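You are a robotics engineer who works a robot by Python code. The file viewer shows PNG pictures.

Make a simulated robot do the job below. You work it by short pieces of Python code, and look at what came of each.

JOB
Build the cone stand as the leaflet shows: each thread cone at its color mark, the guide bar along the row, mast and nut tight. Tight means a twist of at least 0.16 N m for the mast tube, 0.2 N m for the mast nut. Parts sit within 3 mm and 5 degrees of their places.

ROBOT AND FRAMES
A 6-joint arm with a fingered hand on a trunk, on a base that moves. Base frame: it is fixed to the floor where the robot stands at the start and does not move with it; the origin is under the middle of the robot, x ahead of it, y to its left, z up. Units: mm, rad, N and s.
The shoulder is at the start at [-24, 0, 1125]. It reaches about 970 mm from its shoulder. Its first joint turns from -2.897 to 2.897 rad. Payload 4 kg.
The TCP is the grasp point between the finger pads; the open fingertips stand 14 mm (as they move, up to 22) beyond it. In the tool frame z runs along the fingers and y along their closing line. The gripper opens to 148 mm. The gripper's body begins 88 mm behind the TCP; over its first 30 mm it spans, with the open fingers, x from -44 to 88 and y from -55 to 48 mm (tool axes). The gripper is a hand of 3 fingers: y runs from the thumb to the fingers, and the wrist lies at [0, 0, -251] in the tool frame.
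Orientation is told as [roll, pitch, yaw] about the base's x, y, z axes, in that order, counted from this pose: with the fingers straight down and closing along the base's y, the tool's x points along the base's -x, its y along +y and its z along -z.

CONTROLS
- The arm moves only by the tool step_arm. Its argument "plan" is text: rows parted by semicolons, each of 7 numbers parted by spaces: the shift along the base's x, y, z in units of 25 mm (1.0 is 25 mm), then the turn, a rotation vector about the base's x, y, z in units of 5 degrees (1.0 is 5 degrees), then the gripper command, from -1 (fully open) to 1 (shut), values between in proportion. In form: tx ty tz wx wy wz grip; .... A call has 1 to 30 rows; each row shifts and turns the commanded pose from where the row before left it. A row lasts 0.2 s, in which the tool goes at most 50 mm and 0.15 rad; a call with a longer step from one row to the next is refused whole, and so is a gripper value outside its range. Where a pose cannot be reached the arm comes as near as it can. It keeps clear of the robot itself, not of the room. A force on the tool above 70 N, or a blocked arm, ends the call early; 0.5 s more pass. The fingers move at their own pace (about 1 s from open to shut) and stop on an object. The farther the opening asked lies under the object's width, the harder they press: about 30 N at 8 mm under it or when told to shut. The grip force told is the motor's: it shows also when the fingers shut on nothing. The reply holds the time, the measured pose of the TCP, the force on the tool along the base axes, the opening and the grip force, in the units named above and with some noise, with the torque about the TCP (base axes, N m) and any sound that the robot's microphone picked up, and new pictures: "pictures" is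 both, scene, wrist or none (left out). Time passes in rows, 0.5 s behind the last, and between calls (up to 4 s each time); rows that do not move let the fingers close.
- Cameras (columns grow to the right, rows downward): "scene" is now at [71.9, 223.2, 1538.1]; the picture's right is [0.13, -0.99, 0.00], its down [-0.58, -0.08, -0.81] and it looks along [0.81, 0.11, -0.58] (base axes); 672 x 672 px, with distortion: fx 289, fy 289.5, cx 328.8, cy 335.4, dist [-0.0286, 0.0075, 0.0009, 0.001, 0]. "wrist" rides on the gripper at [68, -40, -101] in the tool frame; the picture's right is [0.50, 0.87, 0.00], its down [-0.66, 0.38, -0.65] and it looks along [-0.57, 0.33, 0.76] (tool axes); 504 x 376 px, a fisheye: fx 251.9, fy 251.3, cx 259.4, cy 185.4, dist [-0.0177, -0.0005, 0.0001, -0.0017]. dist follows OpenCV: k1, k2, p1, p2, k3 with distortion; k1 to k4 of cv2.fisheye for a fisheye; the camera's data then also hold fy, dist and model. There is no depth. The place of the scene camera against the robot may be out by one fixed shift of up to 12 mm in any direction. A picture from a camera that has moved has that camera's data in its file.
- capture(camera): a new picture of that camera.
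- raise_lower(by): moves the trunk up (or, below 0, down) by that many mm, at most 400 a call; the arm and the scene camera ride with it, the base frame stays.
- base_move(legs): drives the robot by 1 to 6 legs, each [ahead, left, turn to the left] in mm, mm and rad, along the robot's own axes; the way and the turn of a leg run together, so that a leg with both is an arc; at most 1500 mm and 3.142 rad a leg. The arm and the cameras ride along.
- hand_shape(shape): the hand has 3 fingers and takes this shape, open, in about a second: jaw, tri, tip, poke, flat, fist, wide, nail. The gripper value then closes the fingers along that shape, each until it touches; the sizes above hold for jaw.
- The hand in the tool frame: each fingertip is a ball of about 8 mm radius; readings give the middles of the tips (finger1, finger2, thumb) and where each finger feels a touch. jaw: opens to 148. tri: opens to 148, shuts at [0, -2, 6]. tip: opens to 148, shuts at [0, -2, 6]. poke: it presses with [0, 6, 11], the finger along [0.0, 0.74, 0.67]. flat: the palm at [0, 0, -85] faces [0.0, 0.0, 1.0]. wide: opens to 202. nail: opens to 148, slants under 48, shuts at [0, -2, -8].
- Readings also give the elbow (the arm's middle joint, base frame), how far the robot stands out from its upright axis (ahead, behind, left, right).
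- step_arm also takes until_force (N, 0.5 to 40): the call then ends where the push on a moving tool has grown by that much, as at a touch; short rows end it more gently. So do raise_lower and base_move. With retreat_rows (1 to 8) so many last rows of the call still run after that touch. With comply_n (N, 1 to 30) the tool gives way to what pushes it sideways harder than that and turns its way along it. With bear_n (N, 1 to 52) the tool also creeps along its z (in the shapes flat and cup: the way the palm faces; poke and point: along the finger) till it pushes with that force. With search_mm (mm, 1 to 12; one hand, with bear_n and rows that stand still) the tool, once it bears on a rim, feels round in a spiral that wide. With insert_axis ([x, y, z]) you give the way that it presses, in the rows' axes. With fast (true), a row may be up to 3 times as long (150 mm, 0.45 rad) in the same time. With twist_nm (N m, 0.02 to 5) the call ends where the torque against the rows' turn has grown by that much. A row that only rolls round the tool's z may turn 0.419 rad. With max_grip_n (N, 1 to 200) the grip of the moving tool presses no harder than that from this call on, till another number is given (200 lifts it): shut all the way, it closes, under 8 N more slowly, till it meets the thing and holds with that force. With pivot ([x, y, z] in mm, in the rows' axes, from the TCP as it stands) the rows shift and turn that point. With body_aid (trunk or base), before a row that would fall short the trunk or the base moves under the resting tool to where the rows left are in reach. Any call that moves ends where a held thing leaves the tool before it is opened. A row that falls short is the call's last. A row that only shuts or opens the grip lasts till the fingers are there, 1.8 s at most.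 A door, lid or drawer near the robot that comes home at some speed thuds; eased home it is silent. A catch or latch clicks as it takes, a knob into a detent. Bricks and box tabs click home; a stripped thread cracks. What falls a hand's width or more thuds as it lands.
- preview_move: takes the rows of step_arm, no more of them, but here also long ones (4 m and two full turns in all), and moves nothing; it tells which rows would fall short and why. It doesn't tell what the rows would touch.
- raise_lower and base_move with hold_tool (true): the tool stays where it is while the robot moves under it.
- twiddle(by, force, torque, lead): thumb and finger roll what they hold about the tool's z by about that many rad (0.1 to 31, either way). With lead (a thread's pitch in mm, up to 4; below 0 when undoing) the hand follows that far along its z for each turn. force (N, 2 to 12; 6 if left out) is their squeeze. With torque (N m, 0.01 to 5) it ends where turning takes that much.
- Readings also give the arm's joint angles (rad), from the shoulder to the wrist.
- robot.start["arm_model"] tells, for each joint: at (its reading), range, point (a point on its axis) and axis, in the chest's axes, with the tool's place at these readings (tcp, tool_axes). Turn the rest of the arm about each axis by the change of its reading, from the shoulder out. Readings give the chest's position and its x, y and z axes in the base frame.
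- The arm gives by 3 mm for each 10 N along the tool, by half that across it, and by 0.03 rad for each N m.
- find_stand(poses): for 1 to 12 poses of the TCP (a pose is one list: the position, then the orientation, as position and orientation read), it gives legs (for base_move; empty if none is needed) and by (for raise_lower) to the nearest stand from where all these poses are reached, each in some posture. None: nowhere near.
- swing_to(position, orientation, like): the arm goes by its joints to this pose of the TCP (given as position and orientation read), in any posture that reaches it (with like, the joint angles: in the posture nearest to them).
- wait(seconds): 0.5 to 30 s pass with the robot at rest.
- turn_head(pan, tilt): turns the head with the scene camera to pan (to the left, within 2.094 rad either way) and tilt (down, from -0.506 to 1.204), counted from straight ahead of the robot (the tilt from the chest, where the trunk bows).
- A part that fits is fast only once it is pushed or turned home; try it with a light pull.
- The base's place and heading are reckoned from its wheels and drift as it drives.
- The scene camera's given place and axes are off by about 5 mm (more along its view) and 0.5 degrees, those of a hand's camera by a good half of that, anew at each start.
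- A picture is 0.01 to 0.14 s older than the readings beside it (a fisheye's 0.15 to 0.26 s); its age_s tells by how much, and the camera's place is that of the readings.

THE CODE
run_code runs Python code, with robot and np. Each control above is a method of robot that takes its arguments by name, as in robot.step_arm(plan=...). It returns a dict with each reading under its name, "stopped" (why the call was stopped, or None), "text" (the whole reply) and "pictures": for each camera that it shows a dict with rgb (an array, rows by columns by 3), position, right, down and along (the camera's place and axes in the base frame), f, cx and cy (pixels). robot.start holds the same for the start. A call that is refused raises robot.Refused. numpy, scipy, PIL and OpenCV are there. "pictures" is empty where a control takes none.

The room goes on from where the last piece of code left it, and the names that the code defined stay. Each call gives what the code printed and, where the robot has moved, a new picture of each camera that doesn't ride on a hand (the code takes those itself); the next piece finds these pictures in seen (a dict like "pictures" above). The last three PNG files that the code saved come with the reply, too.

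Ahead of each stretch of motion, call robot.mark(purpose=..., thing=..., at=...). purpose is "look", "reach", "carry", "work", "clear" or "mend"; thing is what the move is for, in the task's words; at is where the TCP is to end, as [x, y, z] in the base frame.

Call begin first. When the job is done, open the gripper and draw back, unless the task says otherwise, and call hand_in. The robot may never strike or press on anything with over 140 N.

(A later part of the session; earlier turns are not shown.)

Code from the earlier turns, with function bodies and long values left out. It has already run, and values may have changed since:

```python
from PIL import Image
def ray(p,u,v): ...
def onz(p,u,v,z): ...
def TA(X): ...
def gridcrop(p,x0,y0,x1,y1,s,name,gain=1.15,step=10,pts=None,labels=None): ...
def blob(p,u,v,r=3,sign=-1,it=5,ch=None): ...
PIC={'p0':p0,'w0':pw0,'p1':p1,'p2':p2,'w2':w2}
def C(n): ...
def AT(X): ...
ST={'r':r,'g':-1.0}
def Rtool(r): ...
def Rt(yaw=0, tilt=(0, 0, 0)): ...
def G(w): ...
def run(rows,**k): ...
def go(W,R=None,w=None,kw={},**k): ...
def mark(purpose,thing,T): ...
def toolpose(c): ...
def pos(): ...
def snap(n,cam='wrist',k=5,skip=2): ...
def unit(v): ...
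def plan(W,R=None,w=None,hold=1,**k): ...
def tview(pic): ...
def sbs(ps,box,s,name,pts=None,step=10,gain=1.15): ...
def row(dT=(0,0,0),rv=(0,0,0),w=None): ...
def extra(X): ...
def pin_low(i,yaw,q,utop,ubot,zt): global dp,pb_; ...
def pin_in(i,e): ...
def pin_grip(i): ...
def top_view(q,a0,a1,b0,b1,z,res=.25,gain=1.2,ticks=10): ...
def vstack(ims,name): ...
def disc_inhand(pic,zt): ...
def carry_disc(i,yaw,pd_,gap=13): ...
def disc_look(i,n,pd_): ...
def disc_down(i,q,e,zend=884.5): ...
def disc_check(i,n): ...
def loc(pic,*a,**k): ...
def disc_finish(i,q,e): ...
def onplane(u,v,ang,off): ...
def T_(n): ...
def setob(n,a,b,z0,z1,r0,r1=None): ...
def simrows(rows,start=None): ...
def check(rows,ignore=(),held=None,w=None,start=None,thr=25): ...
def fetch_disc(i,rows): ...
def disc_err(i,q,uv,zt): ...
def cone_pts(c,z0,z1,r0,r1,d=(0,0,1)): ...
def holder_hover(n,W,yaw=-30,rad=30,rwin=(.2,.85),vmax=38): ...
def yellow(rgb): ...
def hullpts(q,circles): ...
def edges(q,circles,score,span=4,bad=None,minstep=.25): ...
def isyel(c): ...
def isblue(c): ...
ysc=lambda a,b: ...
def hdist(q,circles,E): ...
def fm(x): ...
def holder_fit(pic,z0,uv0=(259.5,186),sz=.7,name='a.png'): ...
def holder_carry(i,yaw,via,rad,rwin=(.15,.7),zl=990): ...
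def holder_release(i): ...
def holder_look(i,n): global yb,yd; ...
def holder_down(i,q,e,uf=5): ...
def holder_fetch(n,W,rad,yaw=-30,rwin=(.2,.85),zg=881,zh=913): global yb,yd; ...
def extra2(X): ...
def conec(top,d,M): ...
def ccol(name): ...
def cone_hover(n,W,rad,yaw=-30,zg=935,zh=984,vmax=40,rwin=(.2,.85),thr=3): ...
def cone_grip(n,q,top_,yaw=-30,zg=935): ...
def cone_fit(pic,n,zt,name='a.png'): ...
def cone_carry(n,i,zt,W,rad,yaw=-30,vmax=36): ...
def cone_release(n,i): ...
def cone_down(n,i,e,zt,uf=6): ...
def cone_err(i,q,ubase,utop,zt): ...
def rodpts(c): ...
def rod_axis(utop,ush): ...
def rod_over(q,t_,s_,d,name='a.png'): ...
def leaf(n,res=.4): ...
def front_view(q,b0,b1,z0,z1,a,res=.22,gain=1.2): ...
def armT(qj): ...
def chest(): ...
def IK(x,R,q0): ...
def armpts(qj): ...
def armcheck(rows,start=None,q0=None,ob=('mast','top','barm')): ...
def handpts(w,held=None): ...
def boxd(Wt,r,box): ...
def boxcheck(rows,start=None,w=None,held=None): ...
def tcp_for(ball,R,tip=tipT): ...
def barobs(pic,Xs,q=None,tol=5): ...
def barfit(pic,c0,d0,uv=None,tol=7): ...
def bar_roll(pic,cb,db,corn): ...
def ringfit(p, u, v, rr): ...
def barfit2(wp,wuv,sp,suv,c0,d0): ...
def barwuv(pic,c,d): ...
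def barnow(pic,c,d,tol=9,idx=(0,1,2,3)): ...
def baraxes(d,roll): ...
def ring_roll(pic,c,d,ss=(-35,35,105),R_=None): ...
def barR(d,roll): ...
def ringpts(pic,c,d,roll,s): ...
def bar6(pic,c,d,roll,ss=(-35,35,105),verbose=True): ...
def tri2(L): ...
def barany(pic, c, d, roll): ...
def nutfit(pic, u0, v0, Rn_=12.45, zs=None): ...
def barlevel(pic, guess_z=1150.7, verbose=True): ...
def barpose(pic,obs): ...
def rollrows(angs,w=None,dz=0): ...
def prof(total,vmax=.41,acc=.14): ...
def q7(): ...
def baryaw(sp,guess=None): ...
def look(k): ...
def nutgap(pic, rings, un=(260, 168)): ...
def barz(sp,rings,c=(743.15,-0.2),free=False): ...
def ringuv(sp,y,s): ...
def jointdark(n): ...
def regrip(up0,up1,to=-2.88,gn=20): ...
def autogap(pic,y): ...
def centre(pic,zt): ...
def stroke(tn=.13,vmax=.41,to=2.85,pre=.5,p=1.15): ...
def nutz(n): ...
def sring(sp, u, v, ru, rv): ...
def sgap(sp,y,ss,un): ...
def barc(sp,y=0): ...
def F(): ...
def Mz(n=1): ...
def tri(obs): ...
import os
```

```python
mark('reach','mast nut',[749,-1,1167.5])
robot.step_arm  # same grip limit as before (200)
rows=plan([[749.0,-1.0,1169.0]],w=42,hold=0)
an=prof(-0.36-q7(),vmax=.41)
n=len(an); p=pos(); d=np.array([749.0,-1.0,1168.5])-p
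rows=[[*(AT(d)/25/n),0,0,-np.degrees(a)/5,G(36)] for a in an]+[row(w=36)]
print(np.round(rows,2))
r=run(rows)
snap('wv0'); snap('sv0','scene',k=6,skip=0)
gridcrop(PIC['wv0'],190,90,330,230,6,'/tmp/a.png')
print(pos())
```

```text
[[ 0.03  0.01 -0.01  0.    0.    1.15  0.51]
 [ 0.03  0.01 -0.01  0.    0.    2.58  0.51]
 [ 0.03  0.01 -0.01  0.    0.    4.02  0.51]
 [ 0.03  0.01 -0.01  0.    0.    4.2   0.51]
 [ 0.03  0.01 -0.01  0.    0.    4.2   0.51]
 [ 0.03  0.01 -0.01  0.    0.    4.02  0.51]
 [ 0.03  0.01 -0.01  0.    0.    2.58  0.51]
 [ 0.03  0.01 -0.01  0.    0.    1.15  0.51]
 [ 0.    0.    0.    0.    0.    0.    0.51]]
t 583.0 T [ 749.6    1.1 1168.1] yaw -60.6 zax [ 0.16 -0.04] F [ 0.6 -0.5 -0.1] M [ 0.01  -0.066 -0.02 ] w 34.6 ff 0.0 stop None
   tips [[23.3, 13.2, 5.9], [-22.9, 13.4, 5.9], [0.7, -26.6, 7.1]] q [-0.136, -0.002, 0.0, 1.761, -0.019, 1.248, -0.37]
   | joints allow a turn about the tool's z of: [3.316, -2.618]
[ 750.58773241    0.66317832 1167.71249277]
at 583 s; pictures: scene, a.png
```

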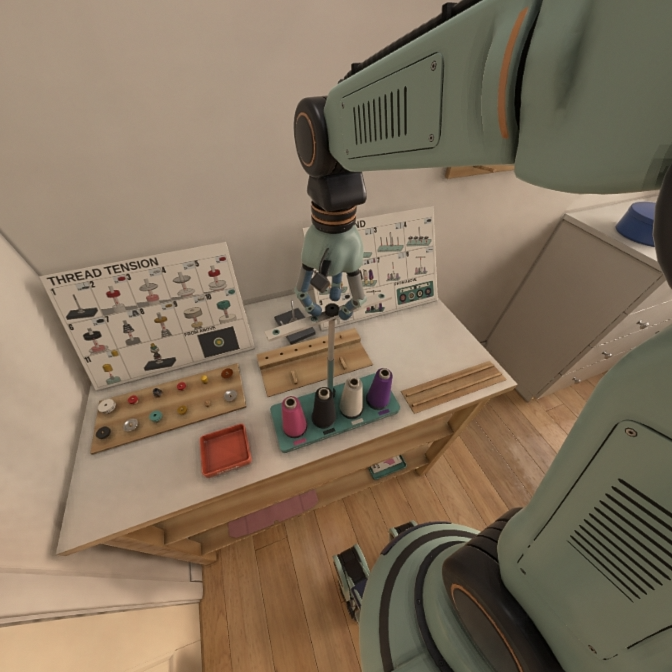

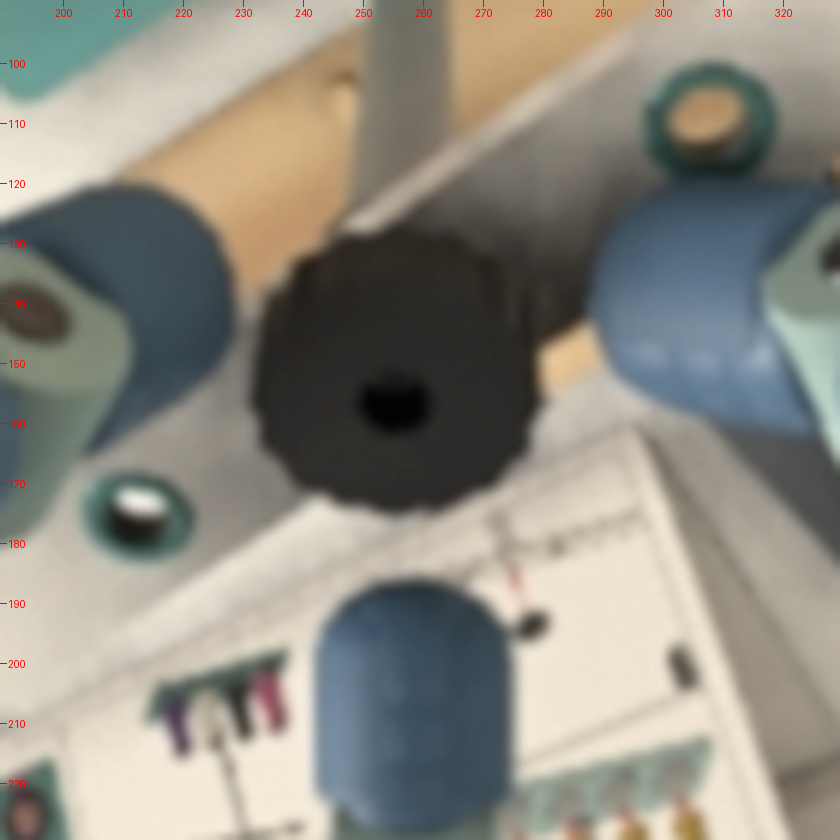

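```python
uw=blob(PIC['wv0'],255.3,156,6); us=blob(PIC['sv0'],331.8,307.5,1.8); print(uw,us)
print(tri([(C('wv0'),uw),(C('sv0'),us)]))
y=baryaw('sv0'); barc('sv0',y)
sbs([PIC['sv0'],PIC['snu1'],PIC['sne']],(260,280,400,410),3,'/tmp/a.png')
sbs([PIC['sv0'],PIC['snu1'],PIC['sne']],(312,290,352,410),8,'/tmp/b.png')
```

```text
(255.35868421419508, 157.33531848933785) (331.85443700461093, 307.5650611771444)
(array([ 746.70438641,   -0.69297143, 1159.57902047]), [array([-0.62,  0.41]), array([-0.2,  0.1])])
sv0 search 6.0 0.31 ends [732.7 103.3] [ 756.7 -103.7] len 208.3 yaw err 6.04
sv0 bar centre shift (1 mm up shows as +0.97,-0.37) [1.55 0.01] len 208.3 yaw 6.04
at 583 s; pictures: a.png, b.png
```

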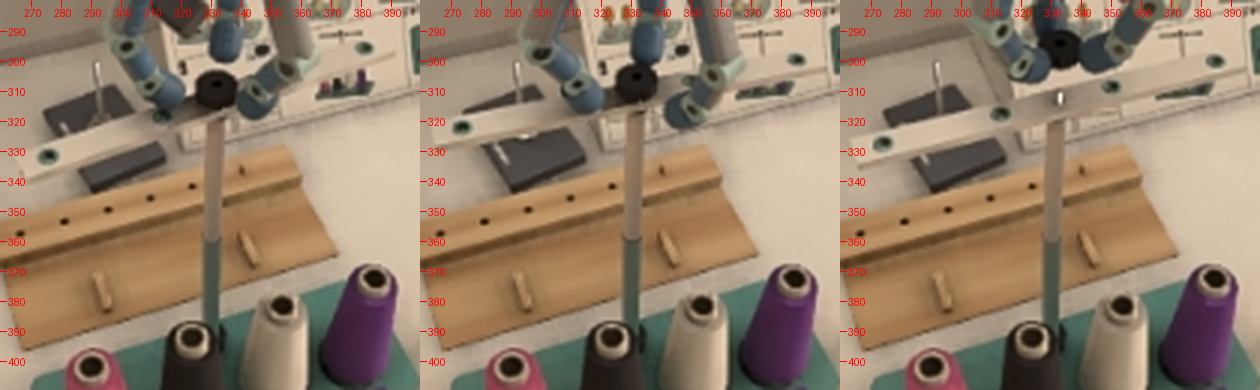

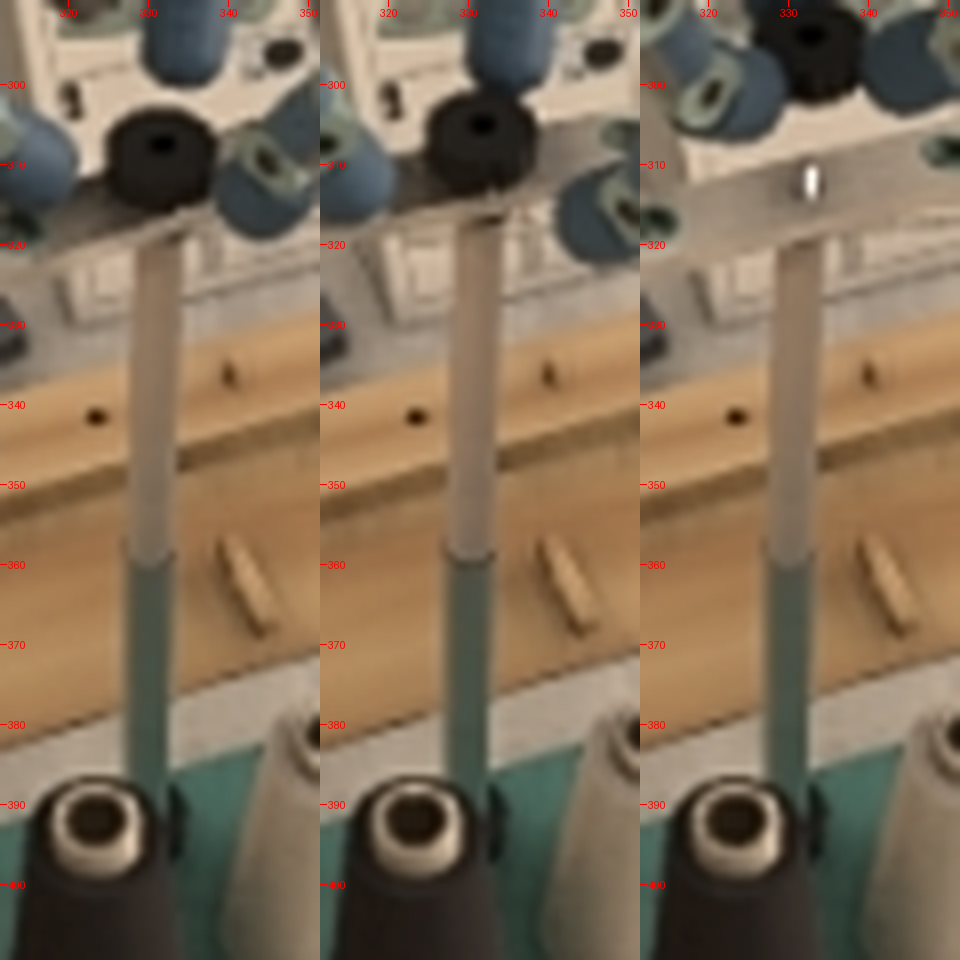

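```python
tq=tview('wv0'); pt=onz(tq,255.35,156.0,5.7); x_,R_=toolpose(PIC['wv0']); d=TA(R_@(pt-np.array([-.5,.1,5.7]))); print(pt,d,TA(x_)+d)
mark('reach','mast nut',TA(x_)+d+[0,0,-.5])
r=run([row([d[0]*.5,d[1]*.5,-.2],w=33),row([d[0]*.5,d[1]*.5,-.3],w=30),row(w=30),row(w=0),row(w=0)],max_grip_n=200)
F(); snap('wv1'); print(blob(PIC['wv1'],259,165,6),pos())
gridcrop(PIC['wv1'],190,90,330,230,6,'/tmp/a.png')
```

```text
[ 3.31245115 -5.11459076  5.7       ] [-6.4144      0.76278967 -0.01910771] [ 744.17333241    1.42596799 1167.69338506]
t 585.1 T [ 740.1    0.4 1166. ] yaw -60.8 zax [0.13 0.01] F [-2.7 -0.6 -0.3] M [-0.013 -0.006  0.02 ] w 16.3 ff 24.5 stop None
   tips [[7.3, 2.3, -1.1], [-6.9, 0.9, -2.7], [-0.3, -0.6, -1.0]] q [-0.14, -0.021, 0.0, 1.791, -0.019, 1.241, -0.363]
   | mean force: [-0.29, -0.32, -0.01]
   | joints allow a turn about the tool's z of: [3.316, -2.618]
   t 585.7 T [ 740.5    0.  1168.5] meanF [-3.4 -1.2  2.4] M [-0.009 -0.029 -0.02 ] []
(268.51825808753085, 170.54712338266367) [ 740.32345333   -0.48118582 1170.43481185]
at 586 s; pictures: scene, a.png
```

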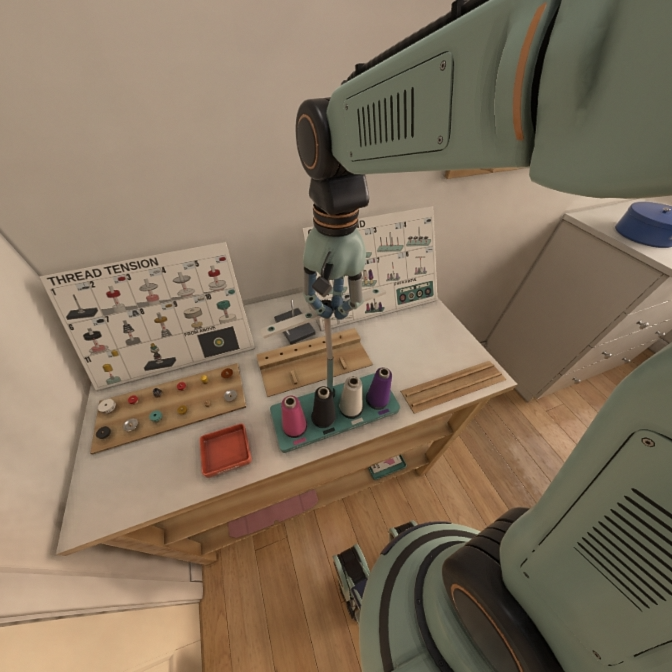

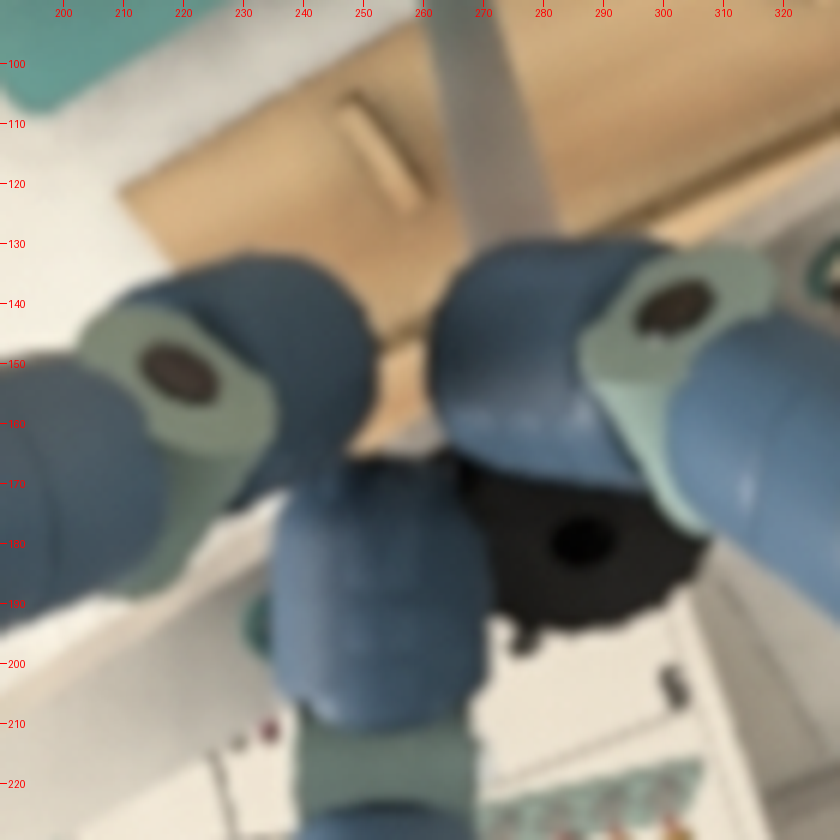

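```python
snap('sv1','scene',k=6,skip=0)
uw=blob(PIC['wv1'],286.5,179.5,6); tq=tview('wv1'); x_,R_=toolpose(PIC['wv1'])
for zt in (5,8,11): 
    pt=onz(tq,*uw,zt); print(zt,pt.round(1),TA(x_+R_@pt).round(1))
print(ST['r']['text'])
y=baryaw('sv1'); barc('sv1',y)
sbs([PIC['sv1'],PIC['sne']],(260,280,400,450),4,'/tmp/a.png')
Image.fromarray(PIC['wv1']['rgb'].astype(np.uint8)).resize((1008,752)).save('/tmp/b.png')
```

```text
5 [-1.3 17.2  5. ] [ 756.     6.7 1165.5]
8 [-3.3 18.8  8. ] [ 758.3    5.8 1162.5]
11 [-5.2 20.3 11. ] [ 760.7    4.9 1159.5]
clock: 585.7
position: [705.4, 225.2, 1168.5]
orientation: [0.002, -0.003, -0.753]
force: [-3.3, -3.4, 2.8]
mean force: [-2.85, -2.19, 2.42]
wrist_torque: [0.0, -0.03, -0.02]
grip_width: 8.8
finger_force: 0.0
shape: tip
fingertips: [[10.9, 4.1, 4.6], [-10.0, 2.3, 4.4], [-0.3, -11.2, 5.6]]
touch: [[6.8, 8.6, 6.4], [-8.9, 7.3, 3.5], -]
joint angles: [-0.14, -0.023, 0.0, 1.789, -0.021, 1.243, -0.363]
elbow: [401.0, 75.1, 1492.8]
trunk travel left (down, up): [-275.0, 42.0]
robot x, y, heading: [349.0, 57.4, 0.306]
stands out: [442.0, 278.0, 354.0, 260.0]
chest position: [297.8, 39.4, 1129.3]
chest axes: [[0.9436, 0.3038, -0.1316], [-0.3064, 0.9519, 0.0003], [0.1254, 0.0401, 0.9913]]
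head pan, tilt: [-0.351, 0.848]
sv1 search 15.0 0.15 ends [719.8  89. ] [772.2 -99.9] len 196.1 yaw err 14.92
sv1 bar centre shift (1 mm up shows as +0.97,-0.37) [ 2.61 -5.3 ] len 196.1 yaw 15.06
at 586 s; pictures: a.png, b.png
```

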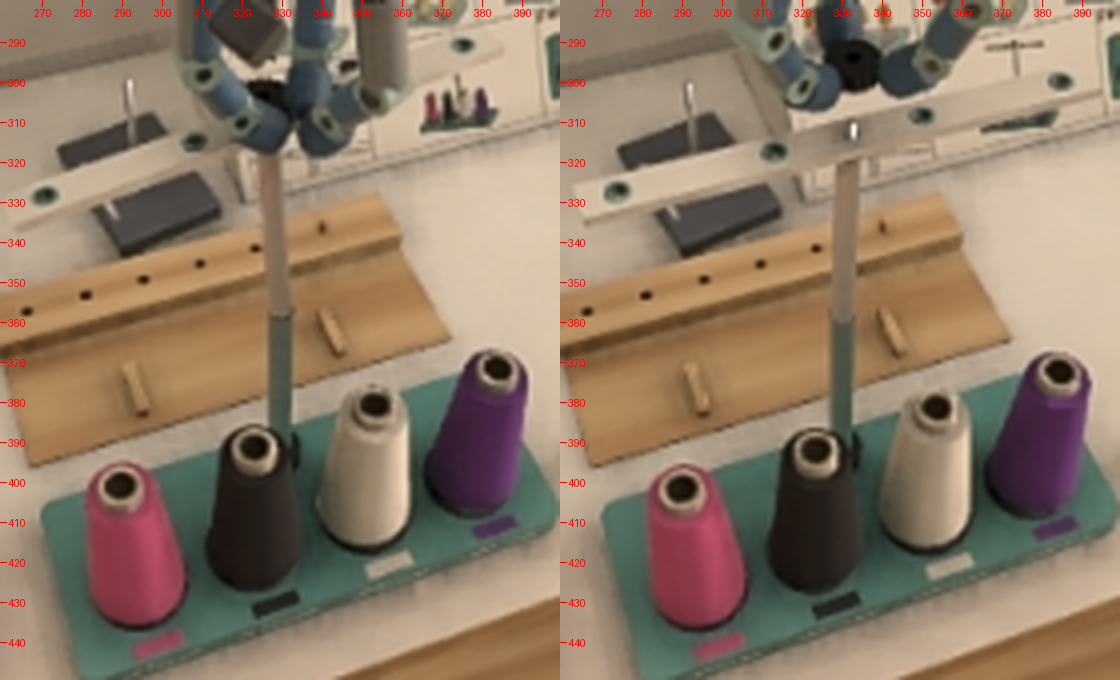

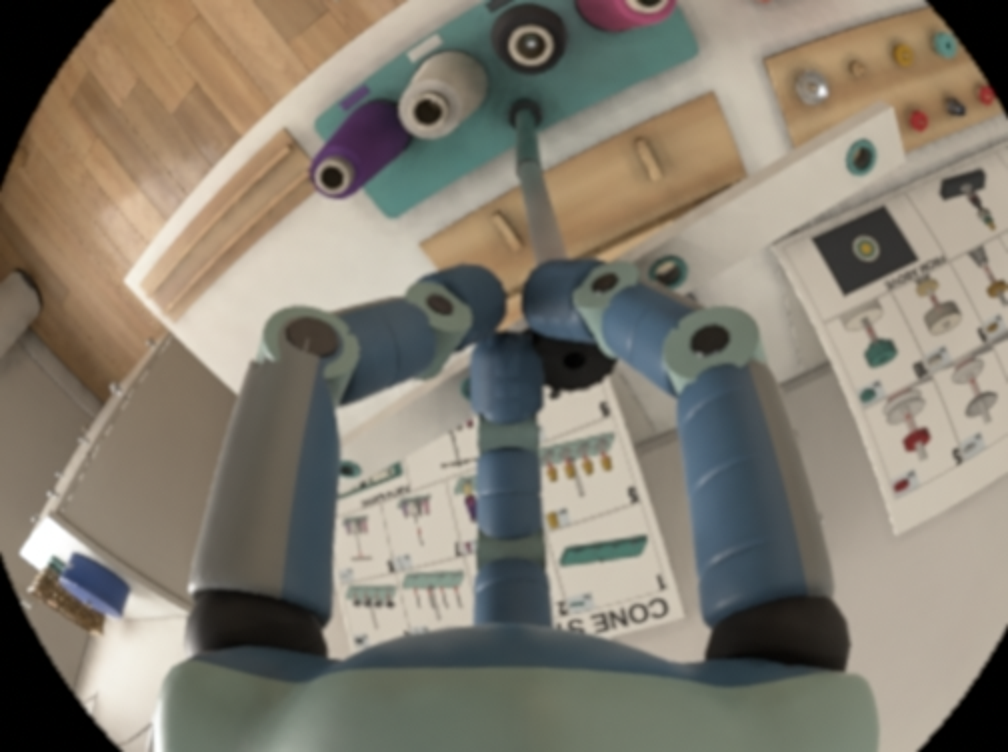

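```python
mark('mend','mast nut (let the leaning rod come back)',[741,0.5,1170])
r=run([row(w=22),row(w=34),row(w=44),row(w=44),row(w=44)])
F(); snap('wv2'); snap('sv2','scene',k=6,skip=0)
y=baryaw('sv2'); barc('sv2',y); print(pos())
sbs([PIC['sv2'],PIC['sne']],(260,280,400,450),4,'/tmp/a.png')
Image.fromarray(PIC['wv2']['rgb'].astype(np.uint8)).resize((1008,752)).save('/tmp/b.png')
```

```text
t 588.5 T [ 741.8    0.4 1167.7] yaw -60.8 zax [ 0.18 -0.09] F [ 0.4 -0.   0.1] M [ 0.025  0.013 -0.01 ] w 43.5 ff 0.0 stop None
   tips [[26.0, 15.7, 6.6], [-26.2, 15.1, 6.0], [0.1, -30.4, 6.0]] q [-0.138, -0.023, 0.0, 1.789, -0.019, 1.243, -0.363]
   | mean force: [-1.31, -1.17, 0.7]
   | joints allow a turn about the tool's z of: [3.316, -2.618]
   t 589.1 T [ 741.8    0.4 1167.7] meanF [-0.   0.2 -0.2] M [ 0.006  0.019 -0.01 ] []
sv2 search 10.0 0.19 ends [736.6 106.8] [ 762.6 -102.1] len 210.5 yaw err 6.53
sv2 bar centre shift (1 mm up shows as +0.97,-0.37) [6.45 2.58] len 210.5 yaw 6.53
[ 742.17112224   -0.45626381 1168.69068649]
at 589 s; pictures: scene, a.png, b.png
```

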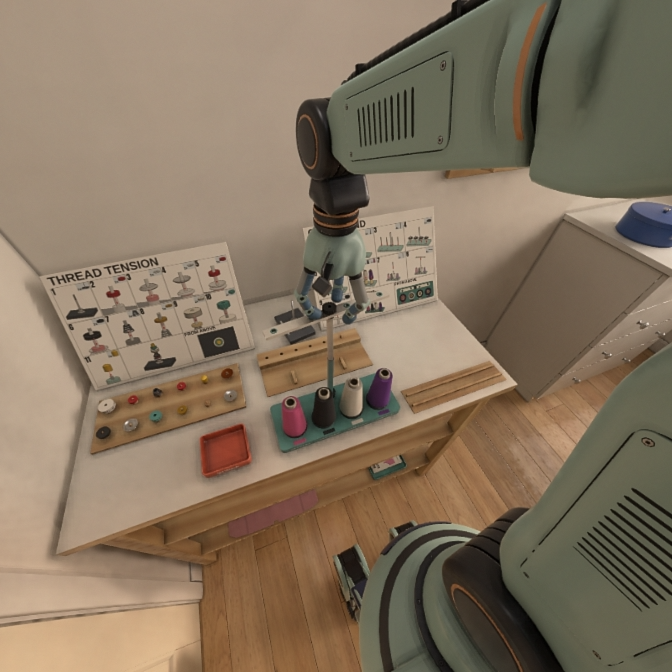

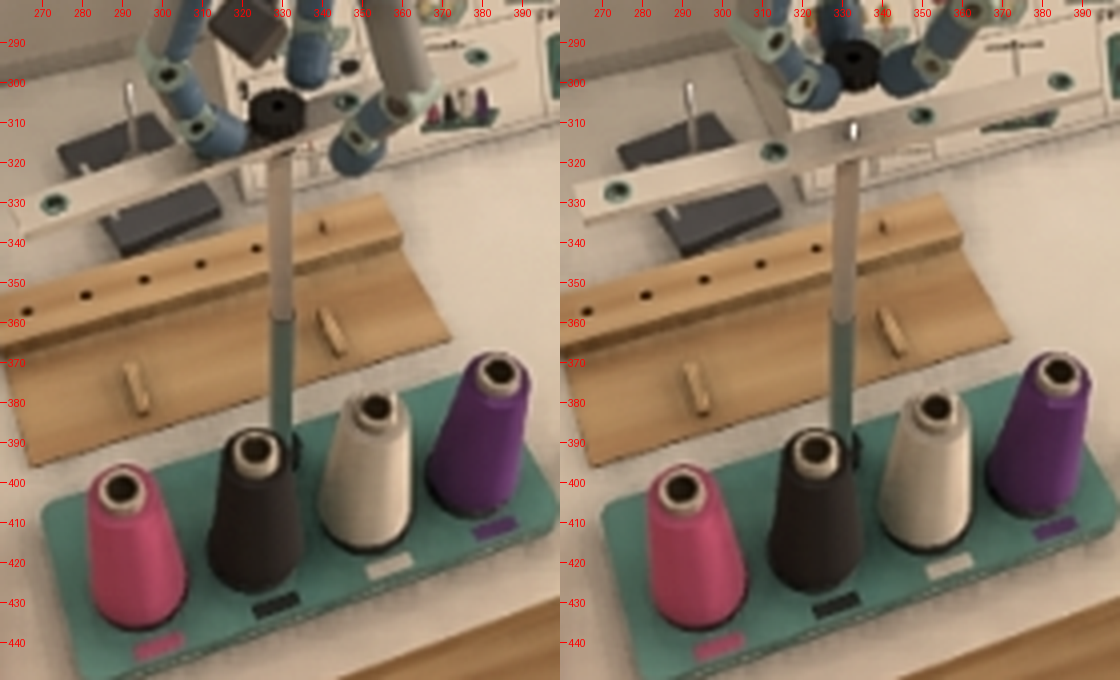

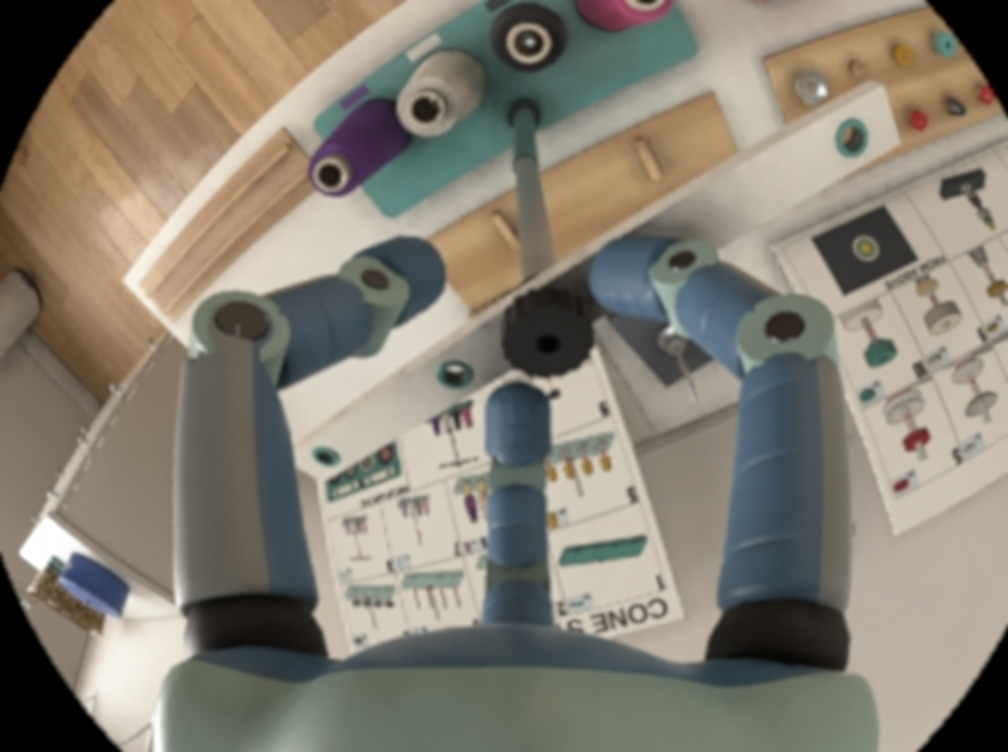

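```python
qs=C('sne'); o=TA(qs['position']); r_=TA(unit(ray(qs,330.2,359.0))); t=np.hypot(743.4-o[0],1.0-o[1])/np.hypot(*r_[:2]); print('joint',(o+r_*t).round(1))
def nutpos(wp,sp,uw0,us0,ztop=1162.4):
    uw=blob(PIC[wp],*uw0,6); tq=tview(wp); x_,R_=toolpose(PIC[wp]); 
    a=TA(x_+R_@onz(tq,*uw,0)); b=TA(x_+R_@onz(tq,*uw,10)); s=(ztop-a[2])/(b[2]-a[2]); pw=a+(b-a)*s
    out=[pw]; print('wrist',np.round(uw,1),pw.round(1),'TCP',TA(x_).round(1))
    if sp:
        us=blob(PIC[sp],*us0,1.8); ps=TA(onz(C(sp),*us,ztop)); print('scene',np.round(us,1),ps.round(1)); out.append(ps)
    return out
nutpos('wv2','sv2',(273.7,171.8),(328.8,305.8)); nutpos('wv0','sv0',(255.3,156),(331.8,307.5)); nutpos('wnu1','snu1',(268.3,156),(331.8,305))
nutpos('wq0',None,(259.5,165),None); nutpos('wq1',None,(259.5,165),None);  nutpos('wn3',None,(259.5,165),None); nutpos('wn5a',None,(259.5,165),None); nutpos('wn6a',None,(259.5,165),None)
```

```text
joint [ 743.6    1.4 1015.3]
wrist [273.7 171.6] [ 750.2    3.  1162.4] TCP [ 742.2   -0.5 1168.7]
scene [329.1 306. ] [ 749.3    3.1 1162.4]
wrist [255.4 157.3] [ 745.     0.8 1162.4] TCP [ 750.6    0.7 1167.7]
scene [331.9 307.6] [ 744.    -0.  1162.4]
wrist [268.3 156.3] [ 748.    -2.1 1162.4] TCP [ 742.7   -0.5 1170.4]
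scene [331.9 305.1] [ 749.8   -2.2 1162.4]
wrist [258.1 164.6] [ 743.2   -2.1 1162.4] TCP [ 744.8    0.6 1172. ]
wrist [259.5 165.6] [ 743.9   -1.3 1162.4] TCP [ 744.7    0.2 1169.3]
wrist [259.3 167. ] [ 742.7    2.2 1162.4] TCP [ 744.5    0.  1169.6]
wrist [256.8 168.3] [ 742.6    1.6 1162.4] TCP [ 741.4   -0.8 1167. ]
wrist [259.6 164.6] [ 744.     2.4 1162.4] TCP [ 744.     0.9 1170. ]
at 589 s; pictures: none, as the robot has not moved
```

```python
mark('reach','mast nut',[750.0,3.0,1167])
r=go([[749.8,3.0,1167.2]],Rt(-60.8,(-0.67,2.38,0)),w=31,n=3,hold=2)
F(); snap('wv3'); 
def incen(wp,u0=(259.5,165),zt=None):
    uw=blob(PIC[wp],*u0,6); uw=blob(PIC[wp],*uw,6); x_,R_=toolpose(PIC[wp]); zt=TA(x_)[2]-1162.4 if zt is None else zt
    pt=onz(tview(wp),*uw,zt); print(wp,'hole',np.round(uw,1),'in tool',pt.round(1),'TCP',TA(x_).round(1),'nut',TA(x_+R_@pt).round(1)); return TA(R_@(pt*[1,1,0]))
incen('wv3')
gridcrop(PIC['wv3'],190,90,330,230,6,'/tmp/a.png')
```

```text
t 590.5 T [ 749.2    4.7 1166. ] yaw -60.7 zax [-2.43 -0.58] F [0.5 0.  2. ] M [-0.01   0.003 -0.01 ] w 30.7 ff 0.1 stop None
   tips [[20.7, 11.8, 5.9], [-20.7, 13.8, 6.4], [0.8, -24.9, 5.9]] q [-0.148, 0.031, 0.0, 1.728, -0.024, 1.295, -0.353]
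   | mean force: [-0.08, 0.01, 0.34]
   | touch: [[18.3, 13.7, 13.6], -, -]
   | joints allow a turn about the tool's z of: [3.316, -2.618]
   t 591.0 T [ 749.3    4.6 1165.9] meanF [0.  0.3 0.8] M [ 0.013 -0.025  0.02 ] []
wv3 hole [265.  162.4] in tool [2.9 0.9 4.8] TCP [ 751.2    4.4 1167.2] nut [ 750.4    7.3 1162.4]
at 591 s; pictures: scene, a.png
```

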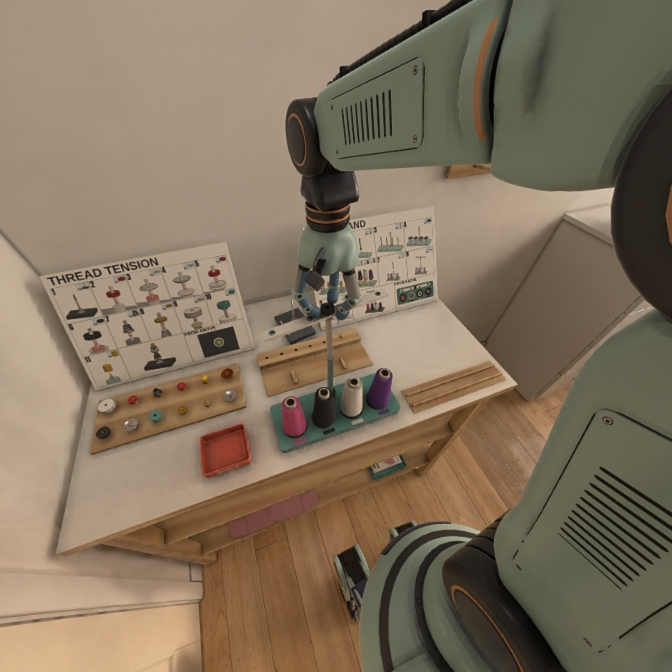

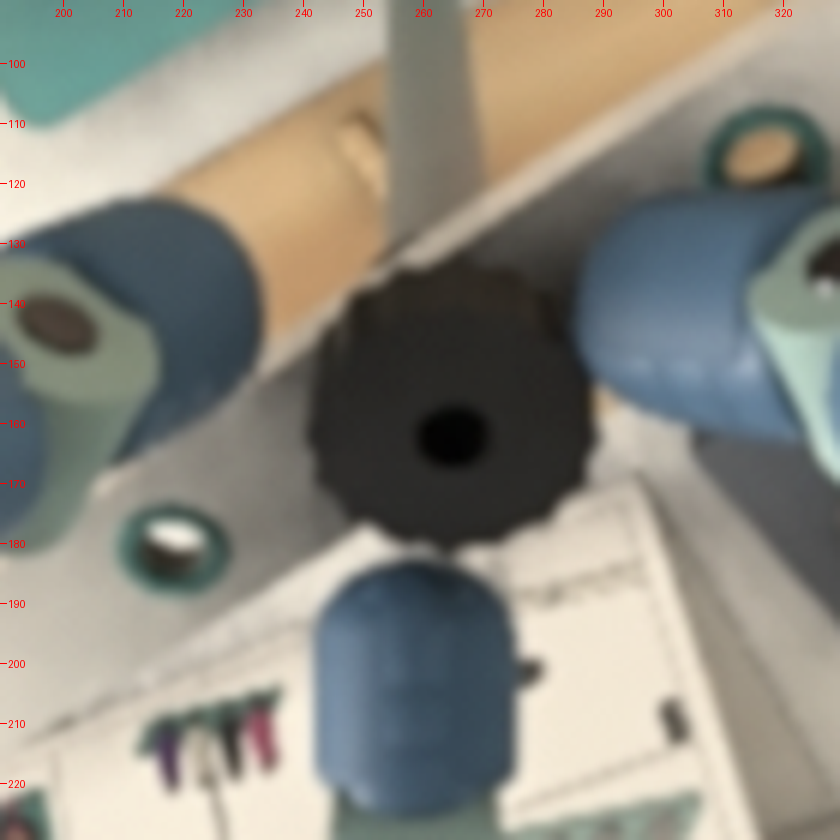

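```python
r=run([row([-.3,1.5,1.5],w=28),row(w=24),row(w=20),row(w=16),row(w=16)])
F(); snap('wv4'); incen('wv4')
gridcrop(PIC['wv4'],190,90,330,230,6,'/tmp/a.png')
```

```text
t 592.9 T [ 750.     5.7 1167.1] yaw -60.7 zax [-2.43 -0.58] F [-0.8 -0.7 -0.1] M [-0.006  0.013 -0.05 ] w 28.5 ff 21.2 stop None
   tips [[16.3, 8.8, 4.1], [-14.1, 8.9, 3.2], [-0.7, -18.1, 5.0]] q [-0.154, 0.03, 0.0, 1.726, -0.026, 1.299, -0.347]
   | mean force: [-0.1, -0.33, -0.21]
   | touch: [[11.3, 5.3, 3.4], [-10.5, 5.6, 2.1], [-0.3, -12.9, 5.2]]
   | joints allow a turn about the tool's z of: [3.316, -2.618]
   t 593.4 T [ 750.2    5.7 1167.1] meanF [-0.5 -0.3 -0. ] M [-0.038 -0.019  0.   ] []
wv4 hole [260.1 165.7] in tool [-0.3 -0.2  4.9] TCP [ 749.9    6.2 1167.3] nut [ 749.7    5.8 1162.4]
at 593 s; pictures: scene, a.png
```

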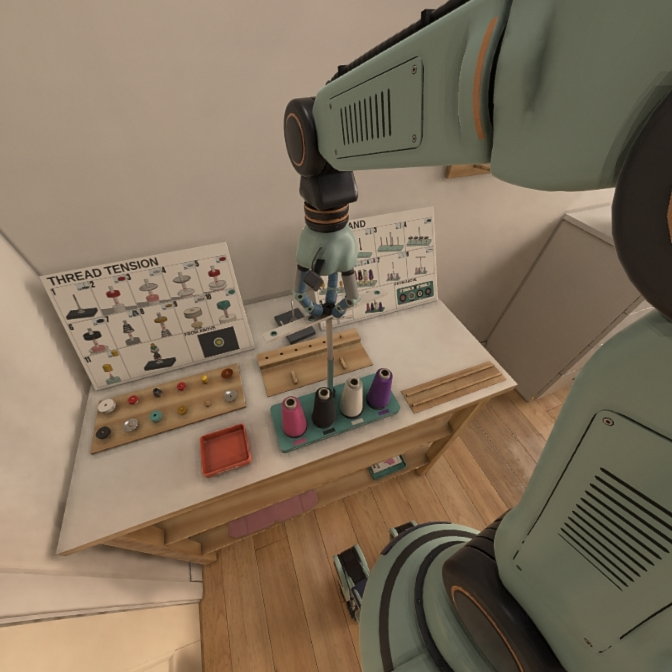

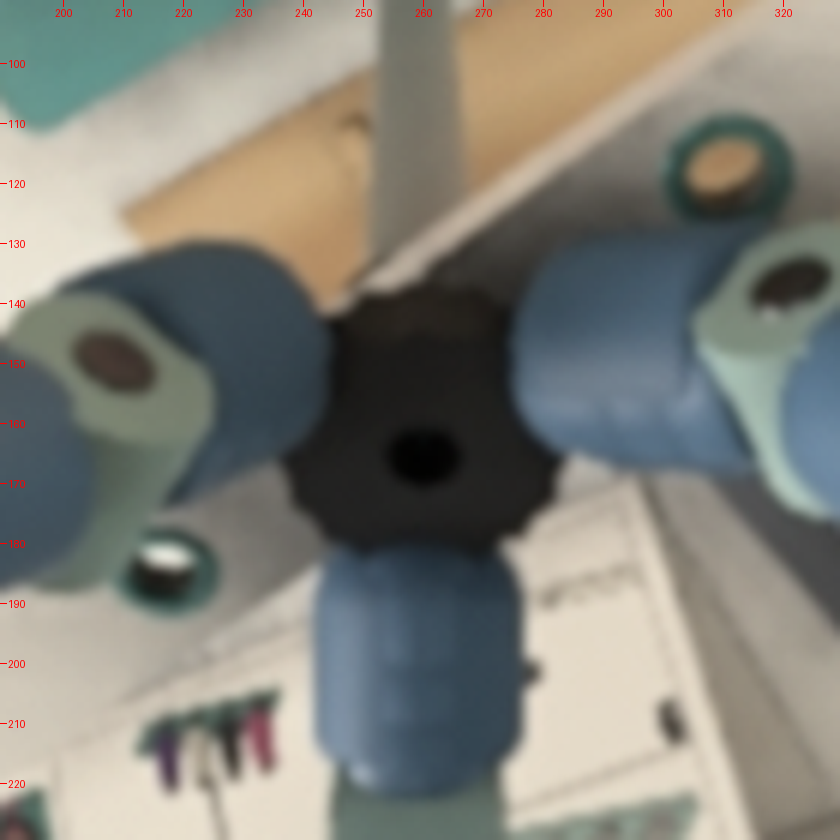

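```python
mark('work','mast nut (side load to brake the rod)',[743.4,14,1166])
n=4
r=run([row(np.array([-6.6,8.0,-3.0])/n,np.array([-4.1,-2.4,0])/n,w=14)]*n+[row(w=14)]*2)
F(); snap('wv5'); incen('wv5'); snap('sv5','scene',k=6,skip=0)
def cones(sp):
    base=[(323.95,392.13),(353.9,381.54),(384.42,372.37),(290.74,401.53)]
    print(sp,'cone tops shift px',[tuple(np.round(np.array(blob(PIC[sp],*b,3.5))-np.array(blob(PIC['sne'],*b,3.5)),2)) for b in base])
cones('sv5'); baryaw('sv5',5)
sbs([PIC['sv5'],PIC['sne']],(260,280,400,450),4,'/tmp/a.png')
```

```text
t 594.9 T [ 742.8   13.  1164.1] yaw -60.9 zax [-0.41 -4.68] F [ 0.3 -3.3  0.6] M [ 0.006 -0.013  0.01 ] w 28.6 ff 29.6 stop None
   tips [[14.9, 9.8, 3.5], [-15.6, 8.6, 3.1], [0.6, -16.7, 4.0]] q [-0.225, 0.007, 0.0, 1.765, -0.115, 1.269, -0.243]
   | mean force: [1.57, -2.94, 1.73]
   | touch: [[12.2, 5.6, 2.4], [-11.0, 5.9, 2.5], [0.2, -12.8, 3.9]]
   | joints allow a turn about the tool's z of: [3.142, -2.618]
   t 595.4 T [ 742.8   13.  1164.2] meanF [ 0.5 -3.4  0.9] M [-0.022 -0.003  0.03 ] []
wv5 hole [259.1 167.9] in tool [-0.7 -0.6  3.1] TCP [ 742.5   13.5 1165.5] nut [ 742.3   12.4 1162.5]
sv5 cone tops shift px [(np.float64(-0.21), np.float64(-0.0)), (np.float64(-0.26), np.float64(0.02)), (np.float64(-0.3), np.float64(0.06)), (np.float64(-0.08), np.float64(0.07))]
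sv5 search 15.0 0.08 ends [702.5  91. ] [768.8 -97. ] len 199.3 yaw err 18.83
at 595 s; pictures: scene, a.png
```

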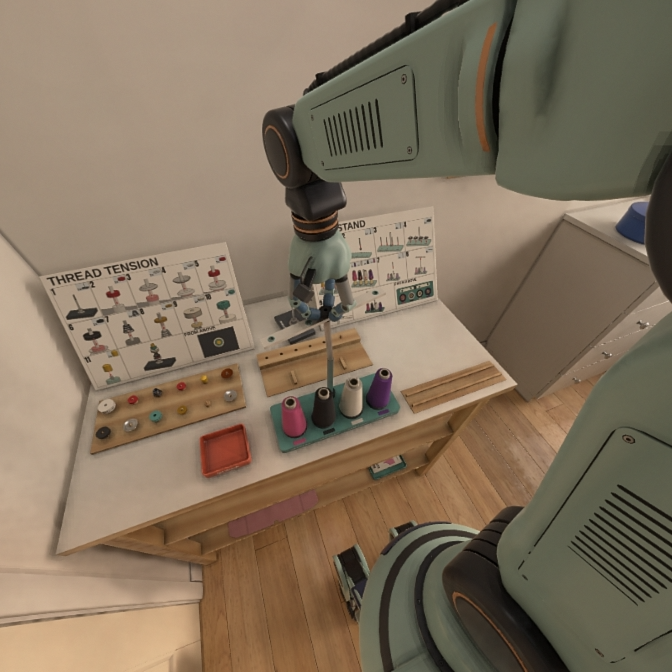

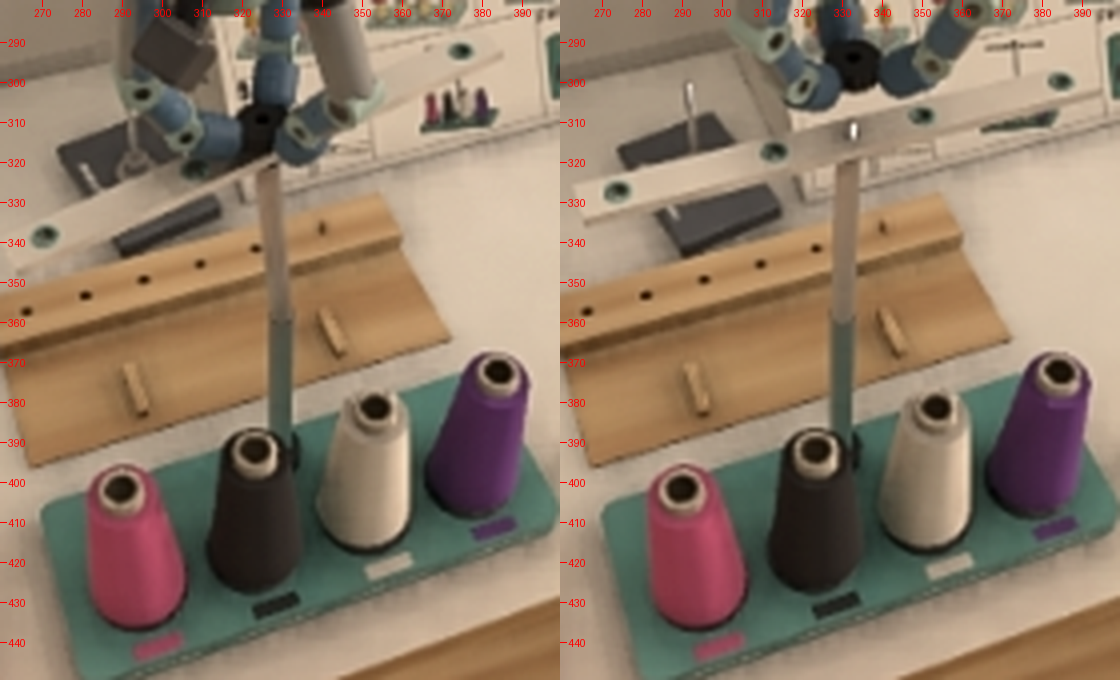

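```python
def ztool(): 
    return TA(Rtool(ST['r'])[:,2])
def turn(degs,dT=(0,0,0),tn=.24,w=None,hold=1):
    z=ztool(); rows=[]
    if np.any(dT): rows.append(row(dT,w=w))
    rows+=[row(rv=z*a,w=w) for a in degs]+[row(w=w)]*hold
    return run(rows,twist_nm=tn)
def Mavg(n=3):
    Ms=[];Fs=[]
    for i in range(n):
        r=robot.wait(seconds=0.5); ST['r']=r; Ms.append(TA(r['wrist_torque'])); Fs.append(TA(r['mean force']))
        for l in r['text'].split('\n'):
            if 'heard' in l or 'sound' in l: print('   |',l)
    z=ztool(); print('   twist',np.round(-np.array(Ms)@z,3),'mean',round(float(-np.mean(Ms,0)@z),3),'F',np.mean(Fs,0).round(1),'M',np.mean(Ms,0).round(2),'tips',r['fingertips'],'T',TA(r['position']).round(1))
RG={}
def rings(sp,g):
    out=[blob(PIC[sp],*u,3.2) for u in g]; RG[sp]=out; print(sp,'rings px',np.round(out,2).tolist()); return out
rings('sv5',[(271,338),(374.5,292)])
mark('work','mast nut',[743.4,14,1165])
r=turn([2,3,3,3,3,3,2],dT=(0,1.0,-1.5))
Mavg(2); snap('wv6'); snap('sv6','scene',k=6,skip=0); incen('wv6'); cones('sv6'); rings('sv6',RG['sv5'])
sbs([PIC['sv6'],PIC['sv5']],(260,280,400,450),4,'/tmp/a.png')
sbs([PIC['wv6'],PIC['wv5']],(190,90,330,230),4,'/tmp/b.png')
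```

```text
sv5 rings px [[271.03, 338.25], [374.96, 292.32]]
t 597.5 T [ 742.6   13.6 1163.9] yaw -79.5 zax [-0.31 -4.89] F [-0.5 -5.9  2.1] M [0.016 0.016 0.05 ] w 28.3 ff 30.1 stop None
   tips [[15.1, 7.3, 2.4], [-13.5, 9.6, 2.8], [0.6, -16.7, 4.0]] q [-0.229, 0.007, 0.0, 1.765, -0.115, 1.269, 0.084]
   | touch: [[12.6, 6.0, 2.9], [-10.5, 6.5, 3.3], [-0.7, -12.9, 4.0]]
   | joints allow a turn about the tool's z of: [2.793, -2.967]
   twist [0.05 0.06] mean 0.055 F [-1.1 -6.   2.1] M [-0.02  0.01  0.06] tips [[15.4, 7.9, 3.2], [-15.1, 8.2, 3.8], [0.6, -16.7, 4.0]] T [ 742.6   13.6 1164. ]
wv6 hole [259.3 168. ] in tool [-0.8 -0.4  3.4] TCP [ 743.9   13.3 1165.8] nut [ 743.7   12.1 1162.5]
sv6 cone tops shift px [(np.float64(-0.42), np.float64(-0.01)), (np.float64(-0.44), np.float64(-0.0)), (np.float64(-0.49), np.float64(0.0)), (np.float64(-0.35), np.float64(0.09))]
sv6 rings px [[270.1, 337.74], [374.95, 292.67]]
at 599 s; pictures: scene, a.png, b.png
```

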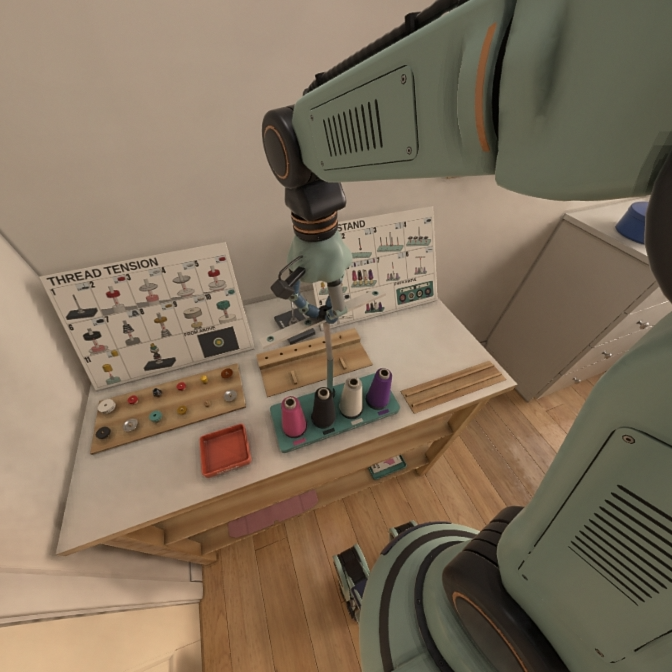

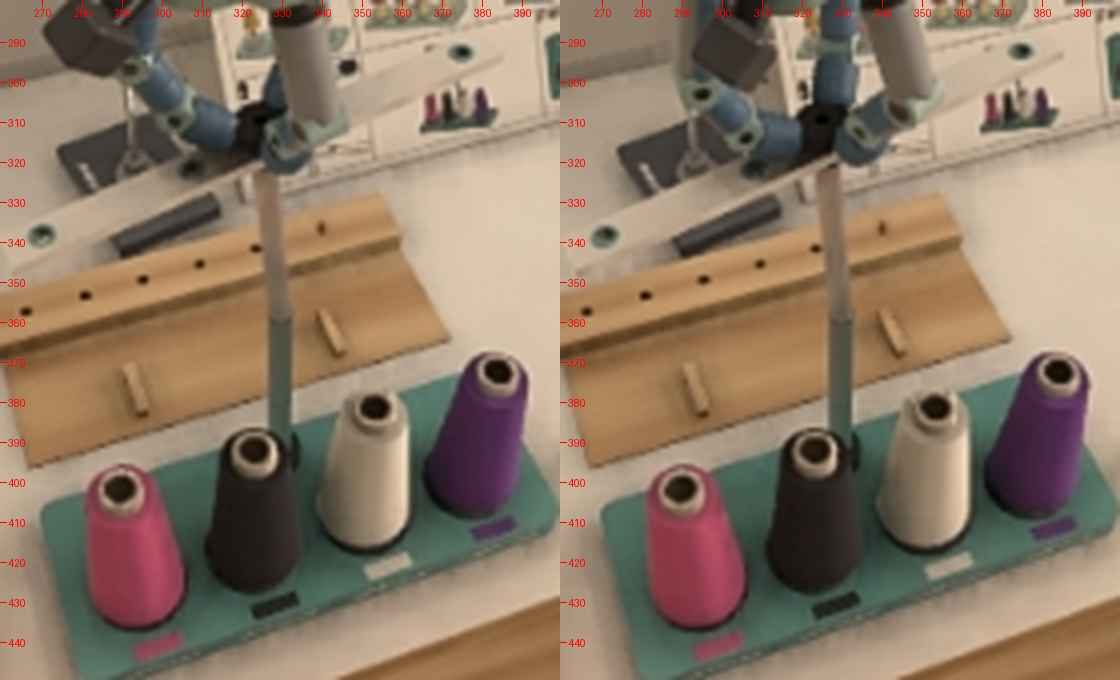

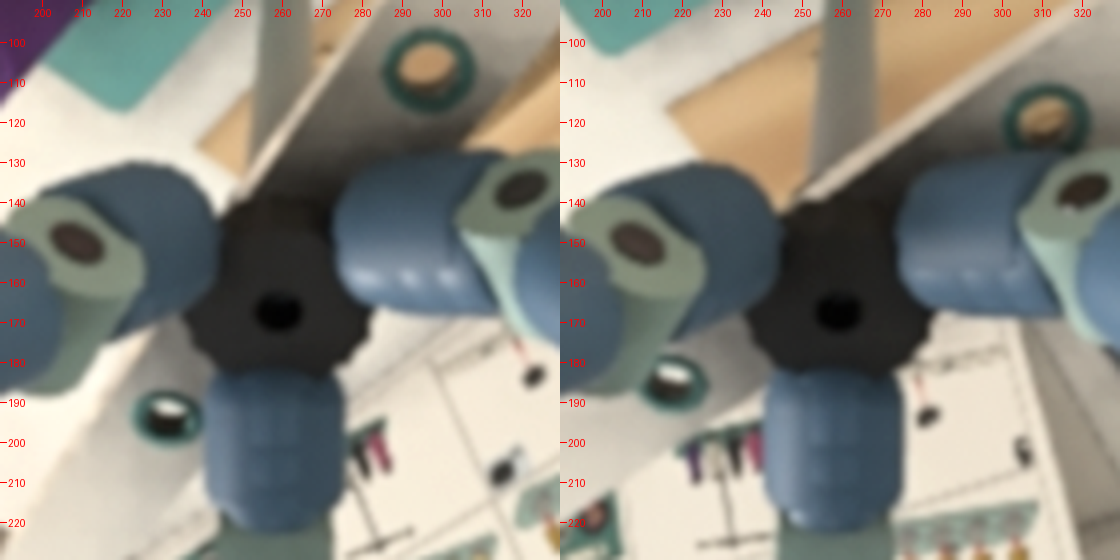

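```python
r=turn([3,5]+[6.5]*10+[4],dT=(0.3,-0.7,0),tn=.08)
Mavg(1); snap('wv7'); snap('sv7','scene',k=6,skip=0); incen('wv7'); cones('sv7'); rings('sv7',RG['sv6'])
sbs([PIC['sv7'],PIC['sv5']],(260,280,400,450),4,'/tmp/a.png')
sbs([PIC['wv7'],PIC['wv6']],(190,90,330,230),4,'/tmp/b.png')
```

```text
t 601.5 T [ 742.    13.4 1165.1] yaw -135.5 zax [-0.44 -5.01] F [-1.2 -2.7  1.4] M [ 0.08  -0.046  0.11 ] w 28.2 ff 30.0 stop stopped in row 11: the torque grew by the amount asked; the commanded pose is now the measured one
   tips [[16.2, 9.0, 4.1], [-13.6, 7.1, 2.6], [0.6, -16.7, 4.0]] q [-0.229, 0.005, 0.0, 1.768, -0.119, 1.267, 1.059]
   | touch: [[11.9, 5.6, 3.8], [-10.4, 6.1, 2.1], [0.0, -12.0, 4.8]]
   | joints allow a turn about the tool's z of: [1.92, -4.014]
   | stopped in row 11: the torque grew by the amount asked; the commanded pose is now the measured one
   twist [0.069] mean 0.069 F [-1.  -3.1  1.2] M [ 0.06 -0.01  0.07] tips [[16.2, 9.0, 4.1], [-13.6, 7.1, 2.6], [0.6, -16.7, 4.0]] T [ 742.    13.4 1165.1]
wv7 hole [260.  167.5] in tool [-0.8  0.   4. ] TCP [ 744.    11.2 1166.4] nut [ 743.4   10.3 1162.5]
sv7 cone tops shift px [(np.float64(-0.25), np.float64(-0.05)), (np.float64(-0.32), np.float64(-0.04)), (np.float64(-0.37), np.float64(-0.03)), (np.float64(-0.15), np.float64(0.04))]
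sv7 rings px [[268.45, 332.06], [372.63, 290.97]]
at 602 s; pictures: scene, a.png, b.png
```

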